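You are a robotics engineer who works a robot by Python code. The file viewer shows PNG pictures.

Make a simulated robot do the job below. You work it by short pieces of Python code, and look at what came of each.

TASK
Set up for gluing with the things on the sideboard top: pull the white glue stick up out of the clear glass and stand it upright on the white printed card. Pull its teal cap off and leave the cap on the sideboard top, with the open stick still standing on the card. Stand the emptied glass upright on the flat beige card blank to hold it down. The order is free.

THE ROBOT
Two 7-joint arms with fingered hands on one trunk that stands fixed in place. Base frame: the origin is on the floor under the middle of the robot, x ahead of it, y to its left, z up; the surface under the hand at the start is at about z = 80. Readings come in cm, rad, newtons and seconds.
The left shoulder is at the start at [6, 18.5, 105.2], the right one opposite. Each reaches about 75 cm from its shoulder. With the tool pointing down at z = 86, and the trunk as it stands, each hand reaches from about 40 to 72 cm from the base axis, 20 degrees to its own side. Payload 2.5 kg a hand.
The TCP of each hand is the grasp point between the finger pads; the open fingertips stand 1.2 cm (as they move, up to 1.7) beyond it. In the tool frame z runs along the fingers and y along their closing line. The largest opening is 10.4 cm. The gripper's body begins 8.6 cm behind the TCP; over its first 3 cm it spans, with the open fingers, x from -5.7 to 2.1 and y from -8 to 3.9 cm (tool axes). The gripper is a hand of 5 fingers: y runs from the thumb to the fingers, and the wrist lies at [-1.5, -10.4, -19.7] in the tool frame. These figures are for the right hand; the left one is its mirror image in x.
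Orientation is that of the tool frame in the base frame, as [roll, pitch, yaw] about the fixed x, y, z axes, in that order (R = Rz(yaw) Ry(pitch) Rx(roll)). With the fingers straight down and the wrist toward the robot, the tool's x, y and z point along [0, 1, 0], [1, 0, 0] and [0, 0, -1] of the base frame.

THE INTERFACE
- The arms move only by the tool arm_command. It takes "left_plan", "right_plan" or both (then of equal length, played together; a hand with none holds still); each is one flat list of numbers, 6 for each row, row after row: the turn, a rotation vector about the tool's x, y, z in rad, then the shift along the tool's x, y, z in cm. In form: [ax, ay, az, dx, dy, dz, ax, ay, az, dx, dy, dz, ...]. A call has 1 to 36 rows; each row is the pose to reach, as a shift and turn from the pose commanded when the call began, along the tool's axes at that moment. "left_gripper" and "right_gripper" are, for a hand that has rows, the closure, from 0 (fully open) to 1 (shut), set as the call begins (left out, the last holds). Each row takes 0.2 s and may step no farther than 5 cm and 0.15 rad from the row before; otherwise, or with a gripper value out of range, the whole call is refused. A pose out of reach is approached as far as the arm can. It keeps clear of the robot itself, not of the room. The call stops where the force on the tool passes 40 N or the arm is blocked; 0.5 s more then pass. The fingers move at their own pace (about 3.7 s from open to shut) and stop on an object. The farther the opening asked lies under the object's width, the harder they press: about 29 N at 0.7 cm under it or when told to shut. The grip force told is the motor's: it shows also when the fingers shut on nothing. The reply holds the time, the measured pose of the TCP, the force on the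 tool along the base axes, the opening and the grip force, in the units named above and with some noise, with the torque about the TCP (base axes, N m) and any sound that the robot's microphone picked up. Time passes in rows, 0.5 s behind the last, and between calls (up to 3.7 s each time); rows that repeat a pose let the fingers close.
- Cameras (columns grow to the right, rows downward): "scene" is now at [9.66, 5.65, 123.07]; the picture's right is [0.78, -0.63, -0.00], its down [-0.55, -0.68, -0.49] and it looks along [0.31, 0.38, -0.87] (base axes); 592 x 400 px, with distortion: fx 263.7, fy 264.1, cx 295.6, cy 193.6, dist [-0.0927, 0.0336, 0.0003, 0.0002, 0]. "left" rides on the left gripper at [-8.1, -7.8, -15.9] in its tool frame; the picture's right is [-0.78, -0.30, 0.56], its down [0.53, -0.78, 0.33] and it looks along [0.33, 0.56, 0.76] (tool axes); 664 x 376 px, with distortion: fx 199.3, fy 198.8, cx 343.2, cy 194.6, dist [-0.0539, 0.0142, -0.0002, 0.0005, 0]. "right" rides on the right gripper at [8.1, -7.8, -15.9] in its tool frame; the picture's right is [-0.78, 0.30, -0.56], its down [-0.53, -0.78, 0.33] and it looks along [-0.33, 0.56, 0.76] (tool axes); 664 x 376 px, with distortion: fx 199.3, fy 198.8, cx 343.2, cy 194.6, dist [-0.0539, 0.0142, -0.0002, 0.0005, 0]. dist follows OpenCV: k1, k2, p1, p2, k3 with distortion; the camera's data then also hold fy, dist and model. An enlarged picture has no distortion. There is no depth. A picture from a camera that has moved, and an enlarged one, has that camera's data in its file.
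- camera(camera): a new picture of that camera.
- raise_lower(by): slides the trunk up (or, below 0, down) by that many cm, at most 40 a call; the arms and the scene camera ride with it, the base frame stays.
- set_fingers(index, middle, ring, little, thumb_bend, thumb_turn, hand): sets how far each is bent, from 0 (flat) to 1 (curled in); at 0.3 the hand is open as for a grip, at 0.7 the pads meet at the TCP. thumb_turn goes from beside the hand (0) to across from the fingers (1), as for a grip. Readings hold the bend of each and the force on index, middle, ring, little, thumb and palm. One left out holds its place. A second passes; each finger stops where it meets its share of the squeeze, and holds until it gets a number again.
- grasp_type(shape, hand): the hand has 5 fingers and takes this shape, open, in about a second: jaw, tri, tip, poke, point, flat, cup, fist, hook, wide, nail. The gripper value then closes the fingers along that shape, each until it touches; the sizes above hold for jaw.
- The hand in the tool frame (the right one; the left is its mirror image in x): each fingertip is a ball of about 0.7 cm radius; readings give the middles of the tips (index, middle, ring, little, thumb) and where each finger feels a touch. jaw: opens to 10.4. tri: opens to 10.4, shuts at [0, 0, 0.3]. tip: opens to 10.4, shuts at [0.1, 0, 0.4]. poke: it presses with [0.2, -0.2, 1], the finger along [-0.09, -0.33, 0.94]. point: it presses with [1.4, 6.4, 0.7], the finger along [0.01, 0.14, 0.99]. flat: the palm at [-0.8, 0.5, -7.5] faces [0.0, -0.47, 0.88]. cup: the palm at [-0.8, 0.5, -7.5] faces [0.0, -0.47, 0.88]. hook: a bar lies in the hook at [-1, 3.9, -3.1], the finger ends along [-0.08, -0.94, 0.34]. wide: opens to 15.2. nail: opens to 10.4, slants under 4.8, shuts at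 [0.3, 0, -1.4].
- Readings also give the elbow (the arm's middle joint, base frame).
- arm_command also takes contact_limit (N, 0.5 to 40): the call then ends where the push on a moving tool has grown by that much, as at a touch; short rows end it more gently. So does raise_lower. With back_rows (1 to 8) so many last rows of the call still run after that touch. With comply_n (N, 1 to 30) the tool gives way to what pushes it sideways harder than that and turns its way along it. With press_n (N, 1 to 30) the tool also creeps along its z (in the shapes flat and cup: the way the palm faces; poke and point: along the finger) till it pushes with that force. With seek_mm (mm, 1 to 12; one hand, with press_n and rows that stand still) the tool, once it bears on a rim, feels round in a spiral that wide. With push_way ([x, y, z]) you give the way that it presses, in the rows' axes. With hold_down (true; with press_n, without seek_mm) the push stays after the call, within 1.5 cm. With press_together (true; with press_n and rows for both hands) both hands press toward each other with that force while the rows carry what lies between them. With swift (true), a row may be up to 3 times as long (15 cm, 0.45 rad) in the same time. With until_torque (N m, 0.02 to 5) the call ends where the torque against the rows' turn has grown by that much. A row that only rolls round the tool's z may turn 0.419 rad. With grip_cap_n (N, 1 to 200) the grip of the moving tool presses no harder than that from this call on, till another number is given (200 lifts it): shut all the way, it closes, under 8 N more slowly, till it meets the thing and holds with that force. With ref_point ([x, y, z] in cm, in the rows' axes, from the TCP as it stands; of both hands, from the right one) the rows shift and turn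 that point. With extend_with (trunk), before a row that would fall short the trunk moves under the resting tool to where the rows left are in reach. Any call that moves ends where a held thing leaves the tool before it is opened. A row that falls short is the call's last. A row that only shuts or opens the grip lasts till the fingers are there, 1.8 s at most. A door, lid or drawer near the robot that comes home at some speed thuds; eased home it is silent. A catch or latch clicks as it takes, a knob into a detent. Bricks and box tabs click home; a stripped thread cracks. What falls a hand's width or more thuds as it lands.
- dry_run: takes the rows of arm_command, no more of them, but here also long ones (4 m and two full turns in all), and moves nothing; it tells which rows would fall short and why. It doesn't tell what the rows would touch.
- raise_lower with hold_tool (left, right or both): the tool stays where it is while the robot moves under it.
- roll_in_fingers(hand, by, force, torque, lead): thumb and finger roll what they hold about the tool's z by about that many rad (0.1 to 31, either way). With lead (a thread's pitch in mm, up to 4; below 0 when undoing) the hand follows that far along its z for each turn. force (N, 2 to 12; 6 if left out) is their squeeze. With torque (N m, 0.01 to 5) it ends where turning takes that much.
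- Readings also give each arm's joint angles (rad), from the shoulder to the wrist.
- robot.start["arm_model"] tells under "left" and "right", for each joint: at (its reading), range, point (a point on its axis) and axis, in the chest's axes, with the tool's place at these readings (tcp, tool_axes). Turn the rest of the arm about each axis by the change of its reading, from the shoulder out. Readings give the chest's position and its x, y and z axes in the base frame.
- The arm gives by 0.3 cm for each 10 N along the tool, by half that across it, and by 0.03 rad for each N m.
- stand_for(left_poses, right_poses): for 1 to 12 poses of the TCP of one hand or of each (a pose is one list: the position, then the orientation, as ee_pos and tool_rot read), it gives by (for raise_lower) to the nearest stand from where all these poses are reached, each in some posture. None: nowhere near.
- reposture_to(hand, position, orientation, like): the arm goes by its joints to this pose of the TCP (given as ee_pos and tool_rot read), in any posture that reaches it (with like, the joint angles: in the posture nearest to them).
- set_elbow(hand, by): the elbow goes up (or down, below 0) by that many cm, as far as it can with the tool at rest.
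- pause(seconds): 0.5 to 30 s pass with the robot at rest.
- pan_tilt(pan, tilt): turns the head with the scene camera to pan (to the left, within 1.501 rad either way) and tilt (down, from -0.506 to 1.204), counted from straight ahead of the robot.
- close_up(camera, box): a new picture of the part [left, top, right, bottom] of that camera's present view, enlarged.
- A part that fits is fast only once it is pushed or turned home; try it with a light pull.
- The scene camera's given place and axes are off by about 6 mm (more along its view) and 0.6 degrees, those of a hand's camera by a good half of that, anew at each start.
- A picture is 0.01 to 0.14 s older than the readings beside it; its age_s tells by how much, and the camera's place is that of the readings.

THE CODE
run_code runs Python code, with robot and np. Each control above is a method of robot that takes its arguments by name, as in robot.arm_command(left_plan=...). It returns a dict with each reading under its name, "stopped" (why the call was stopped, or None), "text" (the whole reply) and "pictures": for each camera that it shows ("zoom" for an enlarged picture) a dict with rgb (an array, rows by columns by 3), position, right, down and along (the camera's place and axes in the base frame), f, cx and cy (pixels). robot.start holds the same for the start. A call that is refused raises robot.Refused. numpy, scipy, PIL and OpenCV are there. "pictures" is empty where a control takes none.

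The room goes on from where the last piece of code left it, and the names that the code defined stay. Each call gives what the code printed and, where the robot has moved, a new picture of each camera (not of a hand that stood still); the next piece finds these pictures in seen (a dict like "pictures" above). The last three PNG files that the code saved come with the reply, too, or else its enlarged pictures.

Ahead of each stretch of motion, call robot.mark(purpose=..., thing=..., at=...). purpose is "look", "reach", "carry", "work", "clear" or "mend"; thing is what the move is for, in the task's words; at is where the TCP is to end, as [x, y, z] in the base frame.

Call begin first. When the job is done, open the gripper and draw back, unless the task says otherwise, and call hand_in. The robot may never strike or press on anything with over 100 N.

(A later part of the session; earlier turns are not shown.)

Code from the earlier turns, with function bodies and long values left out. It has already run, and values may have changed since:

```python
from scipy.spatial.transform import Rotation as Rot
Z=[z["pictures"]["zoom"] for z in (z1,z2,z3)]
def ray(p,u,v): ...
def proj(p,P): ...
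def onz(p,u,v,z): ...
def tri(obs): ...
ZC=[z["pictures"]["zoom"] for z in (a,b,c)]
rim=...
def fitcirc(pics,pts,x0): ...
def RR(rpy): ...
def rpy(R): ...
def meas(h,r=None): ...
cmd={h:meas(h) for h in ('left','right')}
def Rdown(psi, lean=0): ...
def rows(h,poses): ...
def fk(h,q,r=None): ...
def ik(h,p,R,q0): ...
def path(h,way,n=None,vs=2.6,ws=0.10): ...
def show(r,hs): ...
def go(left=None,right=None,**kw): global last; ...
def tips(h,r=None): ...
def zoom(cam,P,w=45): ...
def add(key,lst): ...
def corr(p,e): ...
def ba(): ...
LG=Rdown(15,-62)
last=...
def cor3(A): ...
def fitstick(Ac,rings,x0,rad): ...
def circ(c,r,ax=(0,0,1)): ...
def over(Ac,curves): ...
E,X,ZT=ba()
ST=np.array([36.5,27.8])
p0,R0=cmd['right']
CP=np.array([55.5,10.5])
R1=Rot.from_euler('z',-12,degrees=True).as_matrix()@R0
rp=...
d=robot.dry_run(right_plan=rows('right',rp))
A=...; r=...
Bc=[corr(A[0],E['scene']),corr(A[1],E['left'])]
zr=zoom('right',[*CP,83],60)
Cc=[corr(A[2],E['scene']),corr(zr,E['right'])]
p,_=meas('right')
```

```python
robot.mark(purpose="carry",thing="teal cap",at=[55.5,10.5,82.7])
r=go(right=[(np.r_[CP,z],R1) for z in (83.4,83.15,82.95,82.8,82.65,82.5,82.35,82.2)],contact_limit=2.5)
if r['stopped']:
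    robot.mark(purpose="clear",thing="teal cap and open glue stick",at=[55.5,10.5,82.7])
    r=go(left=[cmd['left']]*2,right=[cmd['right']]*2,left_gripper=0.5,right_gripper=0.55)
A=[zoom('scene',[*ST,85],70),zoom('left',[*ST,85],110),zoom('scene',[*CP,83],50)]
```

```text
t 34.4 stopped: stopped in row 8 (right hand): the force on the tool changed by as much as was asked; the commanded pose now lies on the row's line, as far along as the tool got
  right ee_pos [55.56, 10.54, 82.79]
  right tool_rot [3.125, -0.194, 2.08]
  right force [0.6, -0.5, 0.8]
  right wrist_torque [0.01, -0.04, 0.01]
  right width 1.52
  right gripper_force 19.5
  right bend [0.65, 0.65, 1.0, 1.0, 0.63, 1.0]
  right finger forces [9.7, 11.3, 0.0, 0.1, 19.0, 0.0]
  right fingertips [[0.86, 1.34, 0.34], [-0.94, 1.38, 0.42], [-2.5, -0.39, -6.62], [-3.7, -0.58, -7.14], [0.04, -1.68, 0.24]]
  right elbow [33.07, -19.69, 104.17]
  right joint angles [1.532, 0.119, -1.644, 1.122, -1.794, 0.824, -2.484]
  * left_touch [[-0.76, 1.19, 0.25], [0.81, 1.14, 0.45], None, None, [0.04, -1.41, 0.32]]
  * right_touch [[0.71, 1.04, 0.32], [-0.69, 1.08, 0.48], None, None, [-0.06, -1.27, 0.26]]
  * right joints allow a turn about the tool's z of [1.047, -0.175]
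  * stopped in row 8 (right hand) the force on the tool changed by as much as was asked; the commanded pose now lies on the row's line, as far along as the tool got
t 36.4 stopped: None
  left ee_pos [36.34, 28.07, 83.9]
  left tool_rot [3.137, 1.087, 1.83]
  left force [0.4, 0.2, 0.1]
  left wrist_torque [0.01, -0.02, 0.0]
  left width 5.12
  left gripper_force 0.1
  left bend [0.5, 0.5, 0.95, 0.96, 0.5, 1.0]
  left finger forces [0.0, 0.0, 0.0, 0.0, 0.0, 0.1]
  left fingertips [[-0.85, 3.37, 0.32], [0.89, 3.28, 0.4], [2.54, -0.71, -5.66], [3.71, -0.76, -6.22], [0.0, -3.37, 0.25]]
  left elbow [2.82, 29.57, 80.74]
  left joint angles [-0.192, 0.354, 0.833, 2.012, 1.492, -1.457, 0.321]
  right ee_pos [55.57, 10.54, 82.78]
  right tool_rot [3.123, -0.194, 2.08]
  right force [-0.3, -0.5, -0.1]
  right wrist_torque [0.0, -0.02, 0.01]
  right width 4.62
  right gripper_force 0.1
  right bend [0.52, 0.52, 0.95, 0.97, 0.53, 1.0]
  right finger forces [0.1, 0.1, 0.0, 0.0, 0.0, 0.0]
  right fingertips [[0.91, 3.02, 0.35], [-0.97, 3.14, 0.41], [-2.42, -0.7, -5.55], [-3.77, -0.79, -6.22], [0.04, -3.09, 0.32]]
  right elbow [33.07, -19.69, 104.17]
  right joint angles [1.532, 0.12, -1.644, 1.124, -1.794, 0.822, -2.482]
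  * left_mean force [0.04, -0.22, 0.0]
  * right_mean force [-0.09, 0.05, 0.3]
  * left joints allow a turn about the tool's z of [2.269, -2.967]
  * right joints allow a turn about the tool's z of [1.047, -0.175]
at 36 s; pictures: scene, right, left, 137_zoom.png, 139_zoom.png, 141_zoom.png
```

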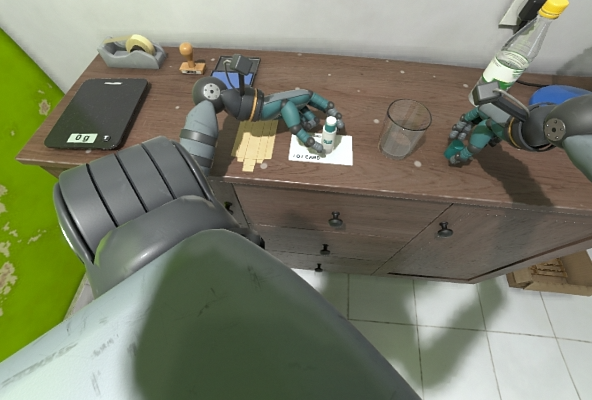

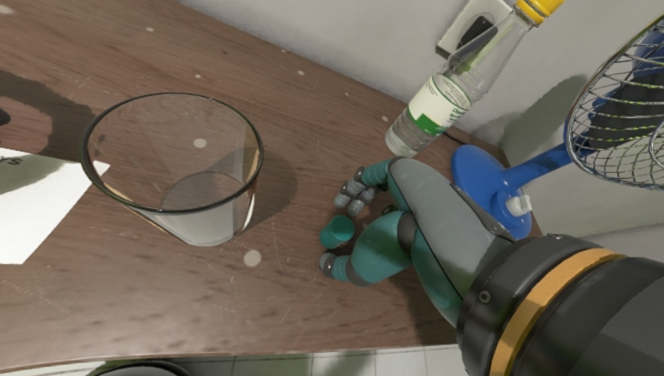

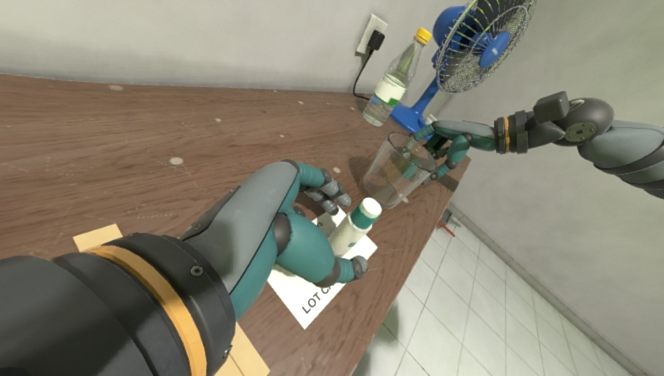

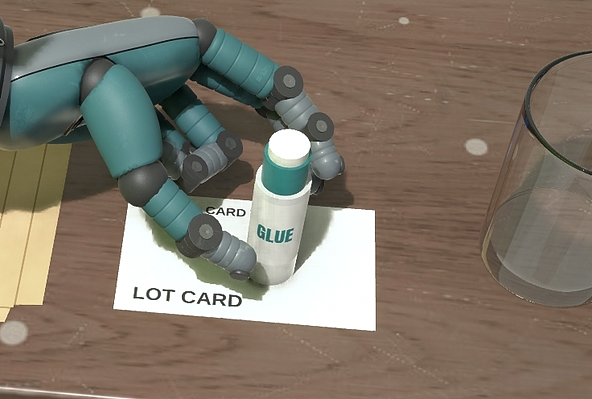

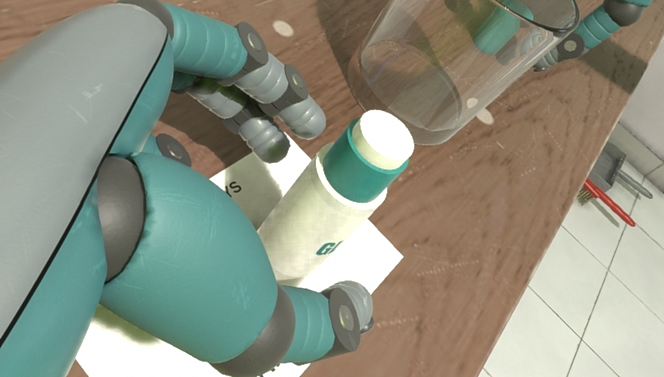

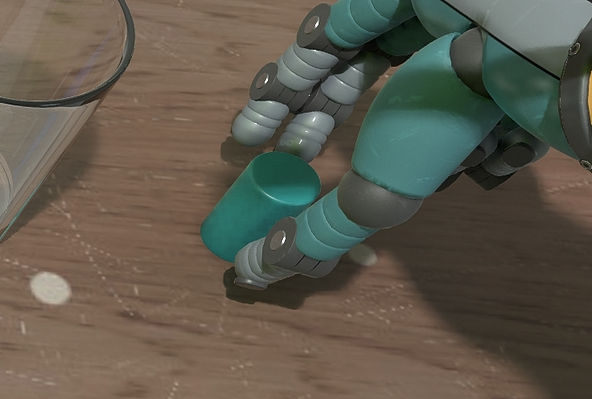

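```python
zc=corr(ZC[0],E['scene'])
bl=np.array([onz(zc,*o,80.1) for o in [(257,109),(225,287),(68,274),(116,98)]]);print(bl,bl.mean(0))
zl=corr(ZC[1],E['left']);print([onz(zl,*o,80.1) for o in [(213,178.5),(358,240),(330,351)]])
Zc=[corr(Z[0],E['scene']),corr(Z[1],E['right']),corr(Z[2],E['left']),corr(seen['right'],E['right'])]
rim4=rim+[[(82,150),(95,118),(135,98),(175,92),(220,99),(252,123),(263,155),(250,188),(215,207),(172,212),(125,200),(93,177)]]
print('rim',fitcirc(Zc,rim4,[47,20,89,4]))
G=np.array([47.62,19.47]);B=bl.mean(0)[:2]
for lean in (0,-10,-20):
  for p1,p2 in ((-20,-20),(-20,0),(0,0),(0,20),(0,40),(15,15)):
    La,Lb=Rdown(p1,lean),Rdown(p2,lean)
    lp=[(cmd['left'][0]-5*LG[:,2]+[0,0,2],LG),([39,30,96],Rdown(5,-35)),([*G,94],La),([*G,87.5],La),([*G,92],La),([46,35,92],La),([*B,91],Lb),([*B,87.5],Lb),([*B,99],Lb)]
    r=robot.dry_run(left_plan=rows('left',lp),right_plan=rows('right',[([50,-10,100],Rdown(10,11))]*len(lp)))
    print(lean,p1,p2,[t[:200] for t in r['text'].split('\n') if 'fingertips' not in t])
```

```text
[[34.91 41.91 80.1 ]
 [25.95 32.89 80.1 ]
 [20.09 38.7  80.1 ]
 [29.07 47.75 80.1 ]] [27.5  40.31 80.1 ]
[array([34.87, 41.98, 80.1 ]), array([25.9 , 32.96, 80.1 ]), array([20.07, 38.73, 80.1 ])]
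rim (array([47.81, 19.47, 89.18,  3.98]), np.float64(0.08818080143294404))
0 -20 -20 ['every row is in reach']
0 -20 0 ['every row is in reach']
0 0 0 ['every row is in reach']
0 0 20 ['every row is in reach']
0 0 40 ['every row is in reach']
0 15 15 ['every row is in reach']
-10 -20 -20 ['every row is in reach']
-10 -20 0 ['every row is in reach']
-10 0 0 ['every row is in reach']
-10 0 20 ['every row is in reach']
-10 0 40 ['every row is in reach']
-10 15 15 ['every row is in reach']
-20 -20 -20 ['every row is in reach']
-20 -20 0 ['every row is in reach']
-20 0 0 ['every row is in reach']
-20 0 20 ['every row is in reach']
-20 0 40 ['every row is in reach']
-20 15 15 ['every row is in reach']
at 36 s; pictures: scene
```

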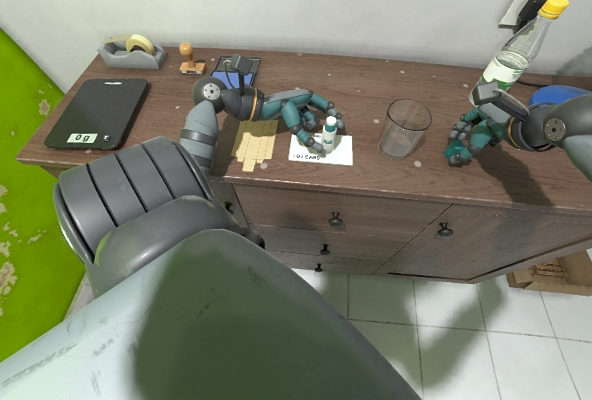

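```python
G=np.array([47.72,19.47]);La=Rdown(0,0)
l0=cmd['left'][0]
lp=path('left',[(l0-3.8*LG[:,2]+[0,0,1.5],LG),([37.2,31.0,94],Rdown(11,-46)),([43.5,24,96],Rdown(4,-17)),([*G,92.5],La)],n=20)
rp=path('right',[([*CP,88],R1),([53,4,96],Rdown(22,11)),([47,-9,101],Rdown(5,11))],n=20)
for (a,Ra),(b,_) in zip(lp,rp): print(a,b)
robot.mark(purpose="reach",thing="clear glass",at=[47.7,19.5,87.3])
r=go(left=lp,right=rp,left_gripper=0.0)
print(tips('left'))
A=[zoom('scene',[*G,88],70),zoom('left',[*G,88],120),zoom('right',[*G,88],70)]
```

```text
[35.96 28.99 84.52] [55.56 10.54 83.6 ]
[35.68 30.02 85.25] [55.55 10.53 84.66]
[35.45 30.99 86.19] [55.54 10.53 85.91]
[35.36 31.43 87.36] [55.52 10.51 87.28]
[35.53 31.39 89.01] [55.46 10.43 88.69]
[35.97 31.3  91.07] [55.25  9.88 90.21]
[36.61 31.16 93.01] [54.86  8.83 91.77]
[37.3  30.97 94.08] [54.33  7.41 93.3 ]
[38.08 30.43 94.62] [53.72  5.81 94.69]
[39.02 29.48 95.09] [53.1   4.23 95.84]
[40.06 28.23 95.47] [52.49  2.78 96.78]
[41.15 26.85 95.75] [51.83  1.27 97.67]
[42.24 25.48 95.92] [51.14 -0.27 98.48]
[43.26 24.26 96.  ] [50.44 -1.82 99.18]
[44.21 23.22 95.84] [49.73 -3.32 99.77]
[45.11 22.25 95.28] [ 49.05  -4.76 100.23]
[45.94 21.37 94.53] [ 48.41  -6.09 100.56]
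[46.66 20.59 93.74] [ 47.84  -7.27 100.79]
[47.27 19.95 93.04] [ 47.37  -8.25 100.93]
[47.72 19.47 92.5 ] [ 47.  -9. 101.]
t 41.2 stopped: None
  left ee_pos [47.78, 19.39, 92.5]
  left tool_rot [-3.141, -0.001, 1.572]
  left force [-0.3, -0.5, -0.3]
  left wrist_torque [0.02, 0.01, -0.02]
  left width 9.4
  left gripper_force 0.1
  left bend [0.3, 0.3, 0.95, 0.96, 0.35, 0.97]
  left finger forces [0.0, 0.0, 0.0, 0.1, 0.0, 0.0]
  left fingertips [[-0.89, 5.96, 0.31], [0.84, 5.9, 0.46], [2.4, -0.59, -5.46], [3.71, -0.76, -6.22], [-0.06, -5.91, 0.18]]
  left elbow [23.98, 37.33, 97.85]
  left joint angles [1.094, 0.815, -0.665, 1.998, 0.923, -1.768, 0.775]
  right ee_pos [46.88, -8.98, 100.8]
  right tool_rot [3.138, -0.192, 1.657]
  right force [0.1, 0.4, 0.4]
  right wrist_torque [0.02, 0.0, 0.0]
  right width 4.62
  right gripper_force 0.1
  right bend [0.52, 0.52, 0.95, 0.96, 0.53, 1.0]
  right finger forces [0.1, 0.1, 0.0, 0.0, 0.0, 0.0]
  right fingertips [[0.91, 3.02, 0.35], [-0.97, 3.14, 0.41], [-2.42, -0.7, -5.55], [-3.77, -0.79, -6.22], [0.04, -3.09, 0.32]]
  right elbow [24.46, -36.5, 113.2]
  right joint angles [1.967, 0.806, -1.499, 1.885, -1.67, 1.34, -2.03]
  * left joints allow a turn about the tool's z of [2.269, -2.443]
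  * right joints allow a turn about the tool's z of [2.094, -0.698]
[[53.74 18.51 92.19]
 [53.68 20.24 92.04]
 [47.19 21.78 97.96]
 [47.02 23.09 98.72]
 [41.87 19.32 92.32]]
at 41 s; pictures: scene, right, left, 164_zoom.png, 166_zoom.png, 168_zoom.png
```

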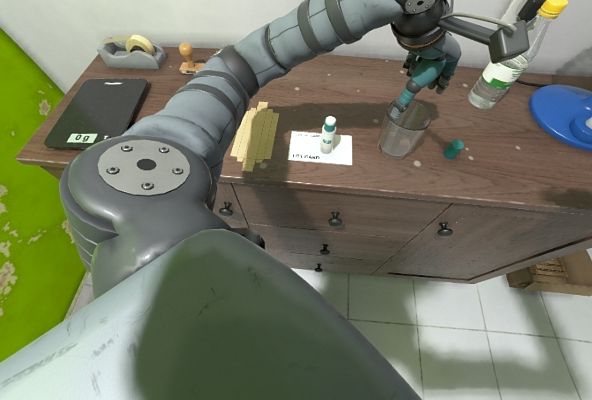

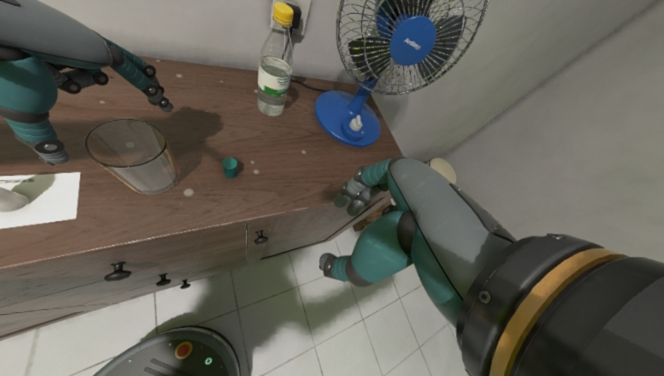

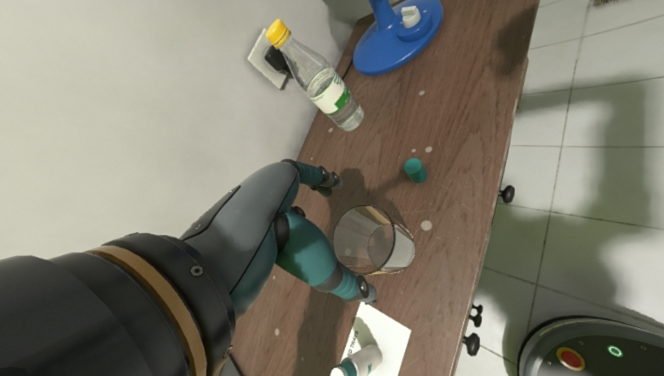

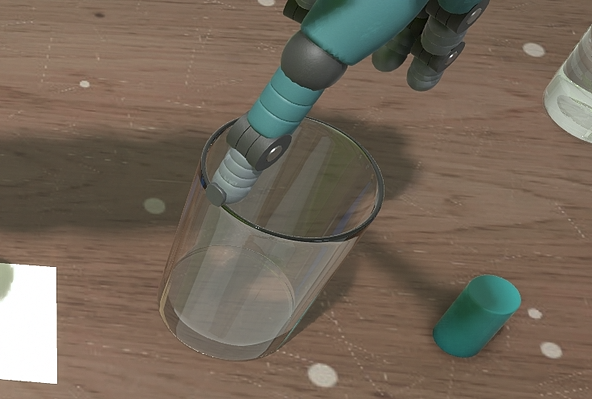

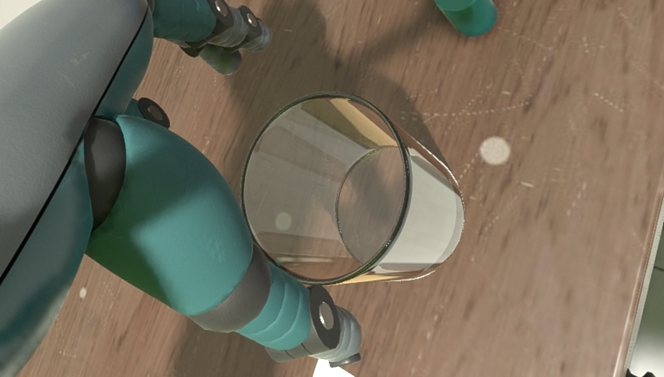

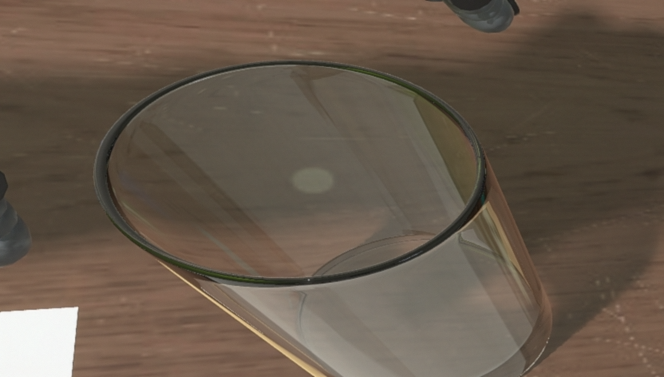

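```python
Ac=cor3(A)
f=fitcirc(Ac,[[(201,165),(215,132),(330,125),(370,155),(383,190),(365,226),(320,241),(270,232)],[(243,190),(260,133),(295,101),(335,92),(380,112),(409,165),(404,220),(375,263),(325,284),(275,262)],[(96,175),(125,115),(200,73),(300,62),(400,80),(465,120),(485,175),(455,230),(380,270),(290,283),(190,270),(120,225)]],[47,20,89,4]);print(f)
G=0.5*(G+f[0][:2])+[-0.05,0.07]
robot.mark(purpose="reach",thing="clear glass",at=[float(G[0]),float(G[1]),87.4])
r=go(left=path('left',[([*G,87.4],La)],n=6),contact_limit=6)
if not r['stopped']:
    r=go(left=[cmd['left']]*2,left_gripper=1.0,grip_cap_n=14)
print(tips('left'))
A=[zoom('scene',[*G,88],70),zoom('left',[*G,88],120),zoom('right',[*G,86],90)]
```

```text
(array([47.7 , 19.39, 89.3 ,  3.93]), np.float64(0.07515245617812302))
t 43.7 stopped: None
  left ee_pos [47.74, 19.36, 87.36]
  left tool_rot [-3.141, -0.001, 1.572]
  left force [-0.8, -0.3, -0.5]
  left wrist_torque [0.01, -0.01, 0.03]
  left width 9.4
  left gripper_force 0.1
  left bend [0.3, 0.3, 0.95, 0.96, 0.35, 0.97]
  left finger forces [0.0, 0.0, 0.0, 0.0, 0.0, 0.1]
  left fingertips [[-0.89, 5.96, 0.31], [0.84, 5.9, 0.46], [2.4, -0.59, -5.46], [3.71, -0.76, -6.22], [-0.06, -5.91, 0.18]]
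  left elbow [21.95, 38.17, 96.04]
  left joint angles [0.946, 0.855, -0.695, 2.033, 0.836, -1.641, 0.794]
  * left joints allow a turn about the tool's z of [2.443, -2.618]
t 45.6 stopped: None
  left ee_pos [47.75, 19.34, 87.33]
  left tool_rot [-3.141, -0.001, 1.572]
  left force [-1.5, 1.3, -0.1]
  left wrist_torque [0.03, 0.0, 0.01]
  left width 6.69
  left gripper_force 14.1
  left bend [0.43, 0.42, 1.0, 1.0, 0.46, 0.99]
  left finger forces [7.6, 6.2, 0.0, 0.0, 14.8, 0.0]
  left fingertips [[-0.97, 4.15, 0.44], [0.82, 4.3, 0.39], [2.54, -0.71, -6.26], [3.65, -0.67, -6.74], [-0.02, -4.27, 0.32]]
  left elbow [21.85, 37.99, 95.68]
  left joint angles [0.944, 0.853, -0.696, 2.033, 0.833, -1.639, 0.796]
  * left_mean force [-0.34, 0.09, 0.26]
  * left_touch [[-0.84, 3.8, 0.21], [0.8, 3.94, 0.27], None, None, [0.03, -3.8, 0.15]]
  * right_mean force [0.18, -0.01, -0.1]
  * left joints allow a turn about the tool's z of [2.443, -2.618]
[[51.9  18.38 86.89]
 [52.05 20.17 86.94]
 [47.04 21.87 93.59]
 [47.08 22.98 94.07]
 [43.48 19.32 87.01]]
at 46 s; pictures: scene, left, 173_zoom.png, 175_zoom.png, 177_zoom.png
```

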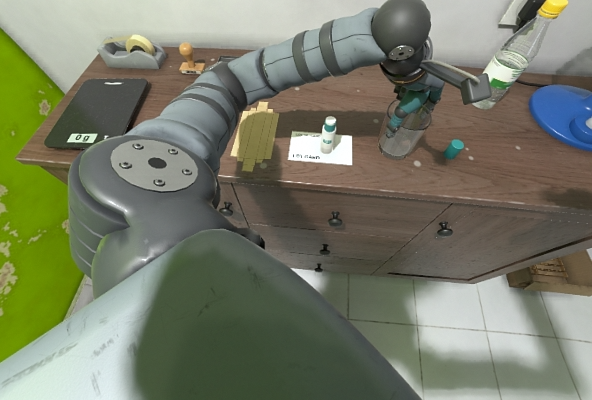

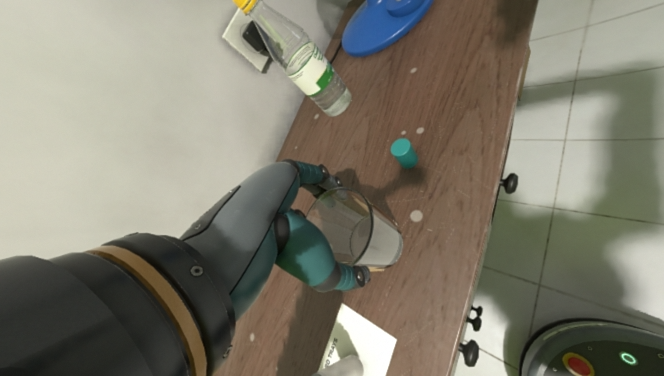

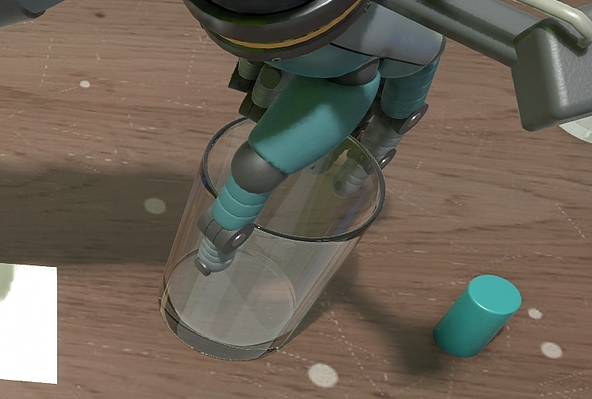

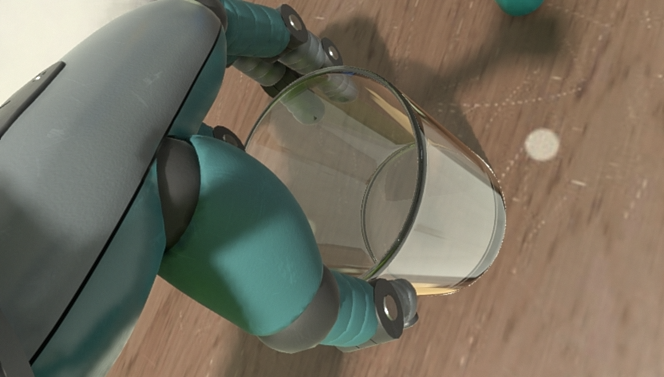

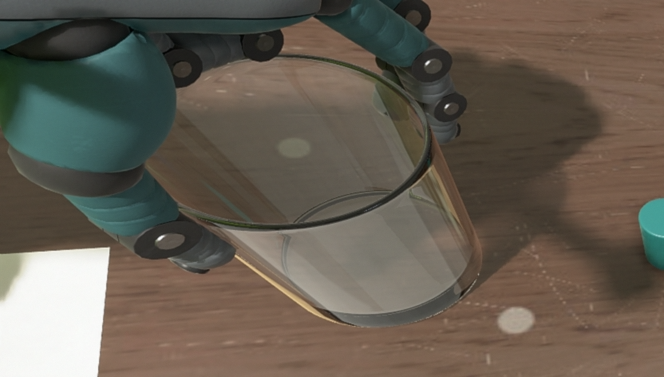

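```python
Lb=Rdown(20,0)
lp=path('left',[([G[0],G[1]+0.2,91],La),([47.8,27,95],Rdown(4)),([44,36.5,96],Rdown(10)),([34.5,40.5,94.5],Rdown(16)),([28.2,40.4,91.3],Lb),([*B,88.5],Lb)],n=22)
q=np.array(last['left_joint angles'])
for a,Ra in lp:
    q,e=ik('left',a,Ra,q);print(a,np.linalg.norm(a[:2]-[36.3,27.8]).round(1),fk('left',q)[2][3],round(e,2))
d=robot.dry_run(left_plan=rows('left',lp));print(d['text'])
if 'every row is in reach' in d['text']:
    robot.mark(purpose="carry",thing="clear glass",at=[27.5,40.3,87.4])
    r=go(left=lp)
    A=[zoom('scene',[*B,84],70),zoom('left',[*B,84],120)]
```

```text
[47.66 19.52 88.46] 14.1 [22.23 37.78 95.98] 0.0
[47.66 19.58 89.76] 14.0 [22.67 37.65 96.52] 0.0
[47.66 19.7  91.01] 14.0 [23.06 37.55 97.06] 0.0
[47.68 20.35 92.13] 13.6 [23.18 37.67 97.62] 0.0
[47.72 21.95 93.25] 12.8 [22.77 38.25 98.25] 0.0
[47.77 24.23 94.24] 12.0 [21.96 39.1  98.87] 0.0
[47.8  26.63 94.93] 11.6 [21.01 39.94 99.37] 0.0
[47.6  28.87 95.31] 11.4 [19.94 40.73 99.75] 0.0
[46.89 31.4  95.63] 11.2 [ 18.33  41.76 100.22] 0.0
[45.79 33.89 95.87] 11.3 [ 16.32  42.82 100.83] 0.0
[44.49 35.94 95.99] 11.5 [ 14.13  43.75 101.67] 0.0
[42.99 37.37 95.95] 11.7 [ 11.6   44.57 103.01] 0.0
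[40.86 38.68 95.71] 11.8 [  7.56  45.18 106.32] 0.0
[38.41 39.73 95.32] 12.1 [  3.7   44.81 109.46] 0.0
[36.01 40.36 94.85] 12.6 [  0.63  44.   111.33] 0.0
[33.89 40.5  94.34] 12.9 [ -1.75  43.1  112.4 ] 0.0
[31.71 40.48 93.63] 13.5 [ -4.07  42.02 113.15] 0.0
[29.8  40.45 92.74] 14.2 [ -6.02  40.94 113.58] 0.0
[28.53 40.41 91.76] 14.8 [ -7.22  40.19 113.78] 0.0
[27.95 40.38 90.73] 15.1 [ -7.69  39.89 113.81] 0.0
[27.62 40.34 89.53] 15.3 [ -7.83  39.82 113.75] 0.0
[27.5  40.31 88.5 ] 15.3 [ -7.77  39.91 113.63] 0.0
every row is in reach
left fingertips at the last pose, as now bent (base frame): [[31.8, 40.8, 88.0], [31.3, 42.5, 88.0], [26.0, 42.3, 94.5], [25.6, 43.3, 95.1], [23.5, 38.7, 88.0]]
t 50.4 stopped: None
  left ee_pos [27.52, 40.0, 88.43]
  left tool_rot [3.136, 0.003, 1.921]
  left force [-0.7, 0.1, -2.5]
  left wrist_torque [-0.01, -0.02, -0.01]
  left width 6.83
  left gripper_force 14.2
  left bend [0.43, 0.42, 1.0, 1.0, 0.45, 0.99]
  left finger forces [8.3, 6.6, 0.0, 0.1, 14.2, 0.0]
  left fingertips [[-0.97, 4.15, 0.44], [0.82, 4.3, 0.39], [2.5, -0.39, -6.6], [3.73, -0.5, -6.96], [-0.12, -4.31, 0.27]]
  left elbow [-8.08, 39.63, 115.21]
  left joint angles [0.986, 2.318, -1.136, 2.419, 1.372, -0.733, 0.754]
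  * left_touch [[-0.87, 3.78, 0.25], [0.7, 3.9, 0.27], None, None, [-0.16, -3.84, 0.33]]
  * left joints allow a turn about the tool's z of [2.443, -1.222]
at 50 s; pictures: scene, left, 182_zoom.png, 184_zoom.png
```

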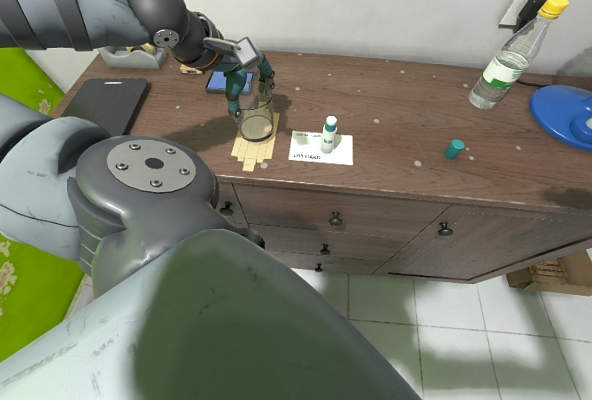

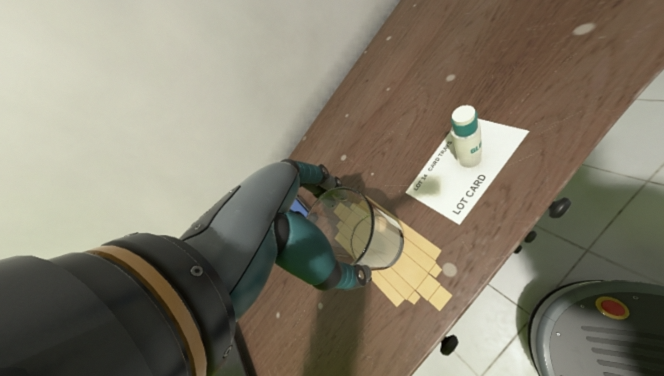

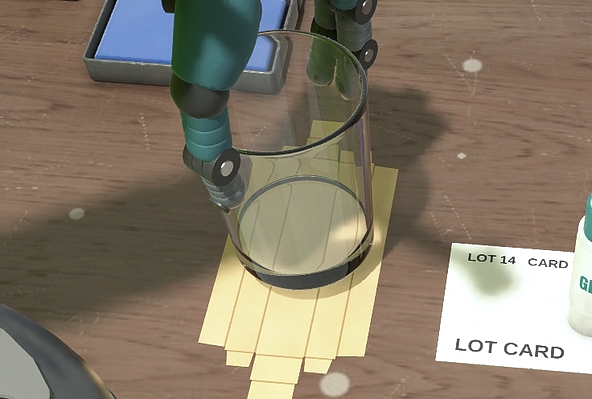

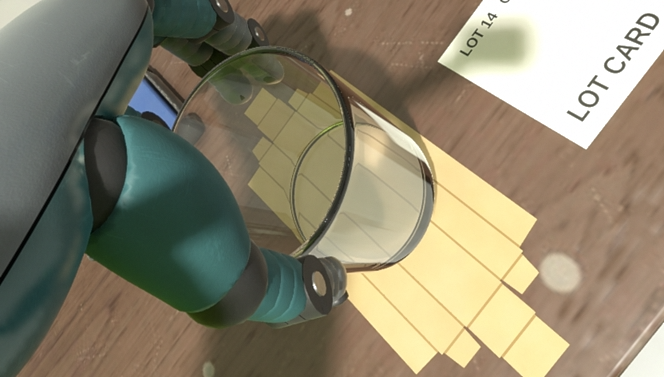

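```python
B2=B+[-0.05,0.15]
r=go(left=[(np.r_[B2,z],Lb) for z in (88.15,87.85,87.65,87.5,87.38,87.26,87.14,87.0,86.85)],contact_limit=3.5)
A=[zoom('scene',[*B,84],70)]
```

```text
t 52.4 stopped: stopped in row 7 (left hand): the force on the tool changed by as much as was asked; the commanded pose now lies on the row's line, as far along as the tool got
  left ee_pos [27.54, 40.26, 87.37]
  left tool_rot [3.137, 0.0, 1.923]
  left force [0.0, -0.2, -0.4]
  left wrist_torque [-0.01, 0.03, -0.01]
  left width 6.75
  left gripper_force 14.4
  left bend [0.43, 0.42, 1.0, 1.0, 0.45, 0.99]
  left finger forces [8.1, 6.9, 0.0, 0.0, 14.7, 0.1]
  left fingertips [[-0.97, 4.15, 0.44], [0.82, 4.3, 0.39], [2.5, -0.39, -6.6], [3.73, -0.5, -6.96], [-0.04, -4.3, 0.26]]
  left elbow [-7.34, 39.95, 114.78]
  left joint angles [0.981, 2.299, -1.182, 2.414, 1.311, -0.709, 0.784]
  * left_touch [[-0.8, 3.83, 0.24], [0.68, 3.86, 0.32], None, None, [-0.04, -3.76, 0.38]]
  * left joints allow a turn about the tool's z of [0.175, -1.222]
  * stopped in row 7 (left hand) the force on the tool changed by as much as was asked; the commanded pose now lies on the row's line, as far along as the tool got
at 52 s; pictures: scene, left, 188_zoom.png
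```

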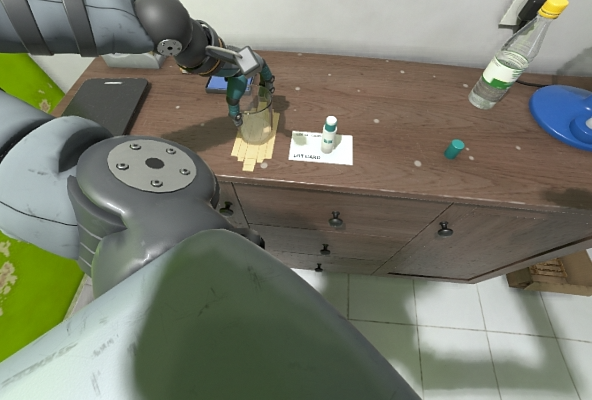

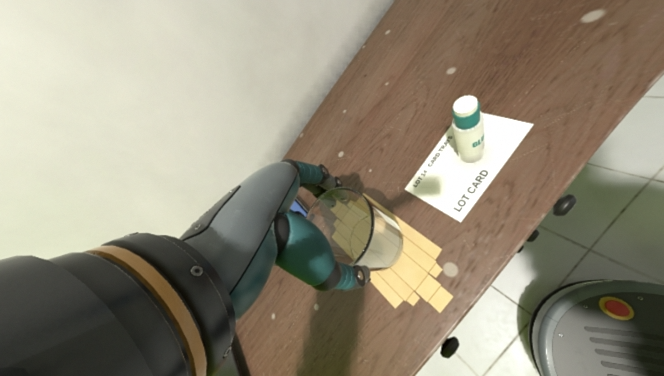

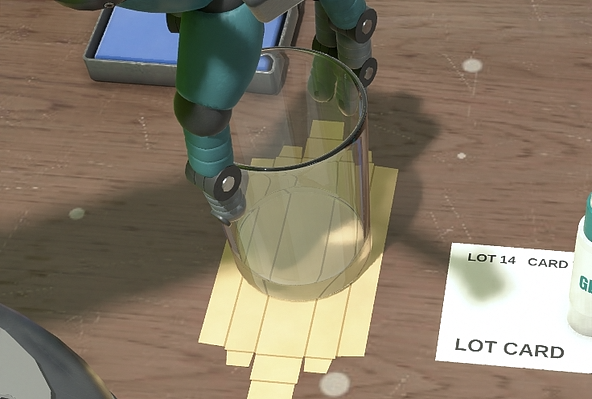

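```python
p0,R0=cmd['left']
lp=path('left',[(p0+[0,0,6],R0),(p0+[0.5,0.5,16],R0)],n=9)
d=robot.dry_run(left_plan=rows('left',lp));print(d['text'])
robot.mark(purpose="clear",thing="clear glass",at=[float(v) for v in lp[-1][0]])
r=go(left=[cmd['left']]*2,left_gripper=0.0)
if 'every row is in reach' in d['text'] and max(r['left_finger forces'])<0.5:
    r=go(left=lp)
A=[robot.close_up(camera='scene',box=[200,50,490,200]),zoom('left',[32,34,83],110),zoom('right',[*CP,82],60)]
```

```text
every row is in reach
left fingertips at the last pose, as now bent (base frame): [[32.3, 41.5, 102.9], [31.7, 43.2, 102.9], [26.8, 43.1, 109.9], [26.2, 44.2, 110.3], [24.0, 39.4, 103.0]]
t 54.2 stopped: None
  left ee_pos [27.49, 40.24, 87.35]
  left tool_rot [3.136, 0.002, 1.923]
  left force [0.5, 0.6, -0.6]
  left wrist_torque [-0.01, 0.01, 0.01]
  left width 10.12
  left gripper_force 0.0
  left bend [0.31, 0.3, 0.95, 0.96, 0.3, 0.97]
  left finger forces [0.1, 0.0, 0.1, 0.0, 0.1, 0.0]
  left fingertips [[-0.89, 5.87, 0.29], [0.82, 5.88, 0.42], [2.45, -0.7, -5.54], [3.72, -0.8, -6.22], [0.03, -6.01, 0.17]]
  left elbow [-7.34, 39.95, 114.78]
  left joint angles [0.983, 2.3, -1.185, 2.416, 1.307, -0.707, 0.784]
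  * left_mean force [0.22, -0.06, -0.06]
  * right_mean force [-0.02, -0.13, 0.02]
  * left joints allow a turn about the tool's z of [0.175, -1.222]
t 56.5 stopped: None
  left ee_pos [28.15, 40.72, 103.32]
  left tool_rot [3.134, 0.004, 1.921]
  left force [0.0, 0.0, -0.3]
  left wrist_torque [0.01, -0.02, 0.02]
  left width 10.12
  left gripper_force 0.0
  left bend [0.31, 0.3, 0.95, 0.96, 0.3, 0.97]
  left finger forces [0.1, 0.0, 0.1, 0.0, 0.0, 0.0]
  left fingertips [[-0.89, 5.87, 0.29], [0.82, 5.88, 0.42], [2.45, -0.7, -5.54], [3.72, -0.8, -6.22], [0.03, -6.01, 0.17]]
  left elbow [-7.22, 39.3, 116.25]
  left joint angles [0.983, 2.29, -0.545, 2.122, 1.909, -1.215, 0.476]
  * left joints allow a turn about the tool's z of [1.571, -2.793]
at 56 s; pictures: scene, left, 193_zoom.png, 195_zoom.png, 197_zoom.png
```

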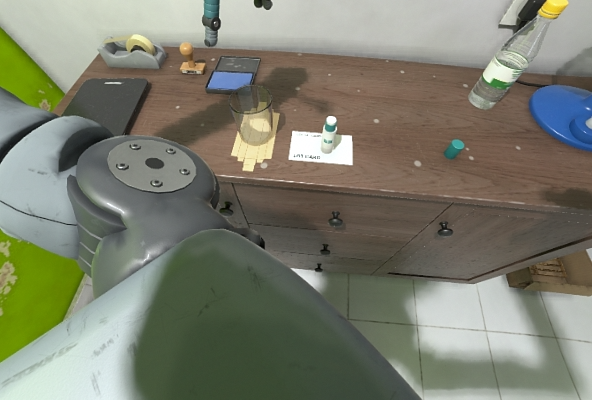

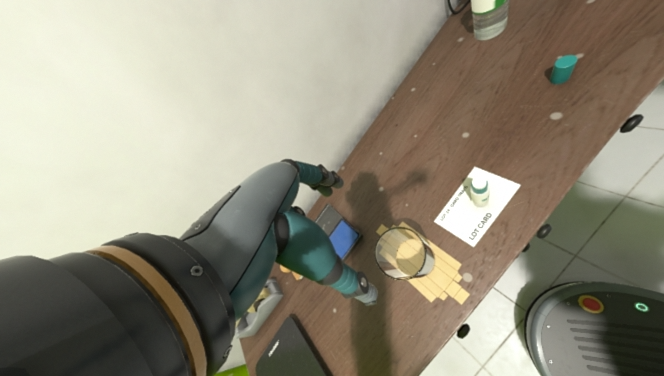

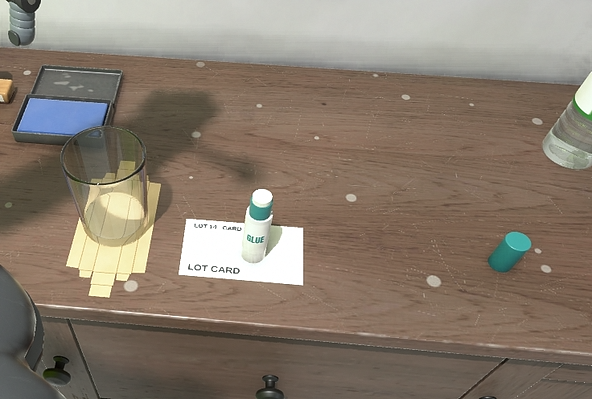

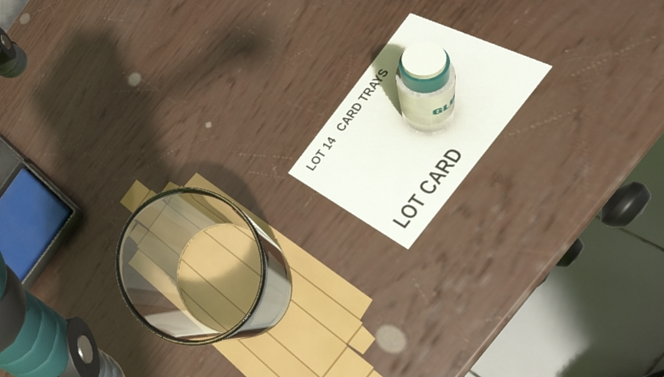

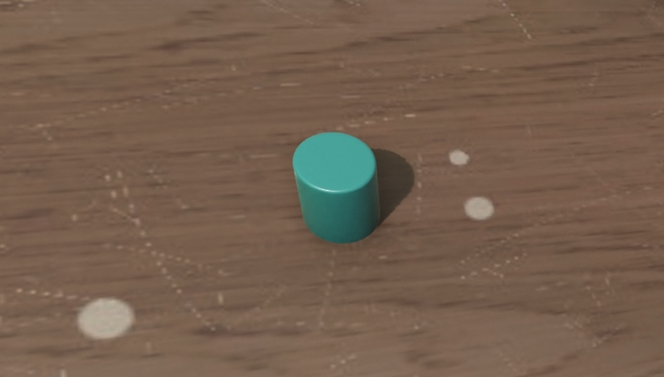

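Request:
hand_in()

```text
Handed in.
```

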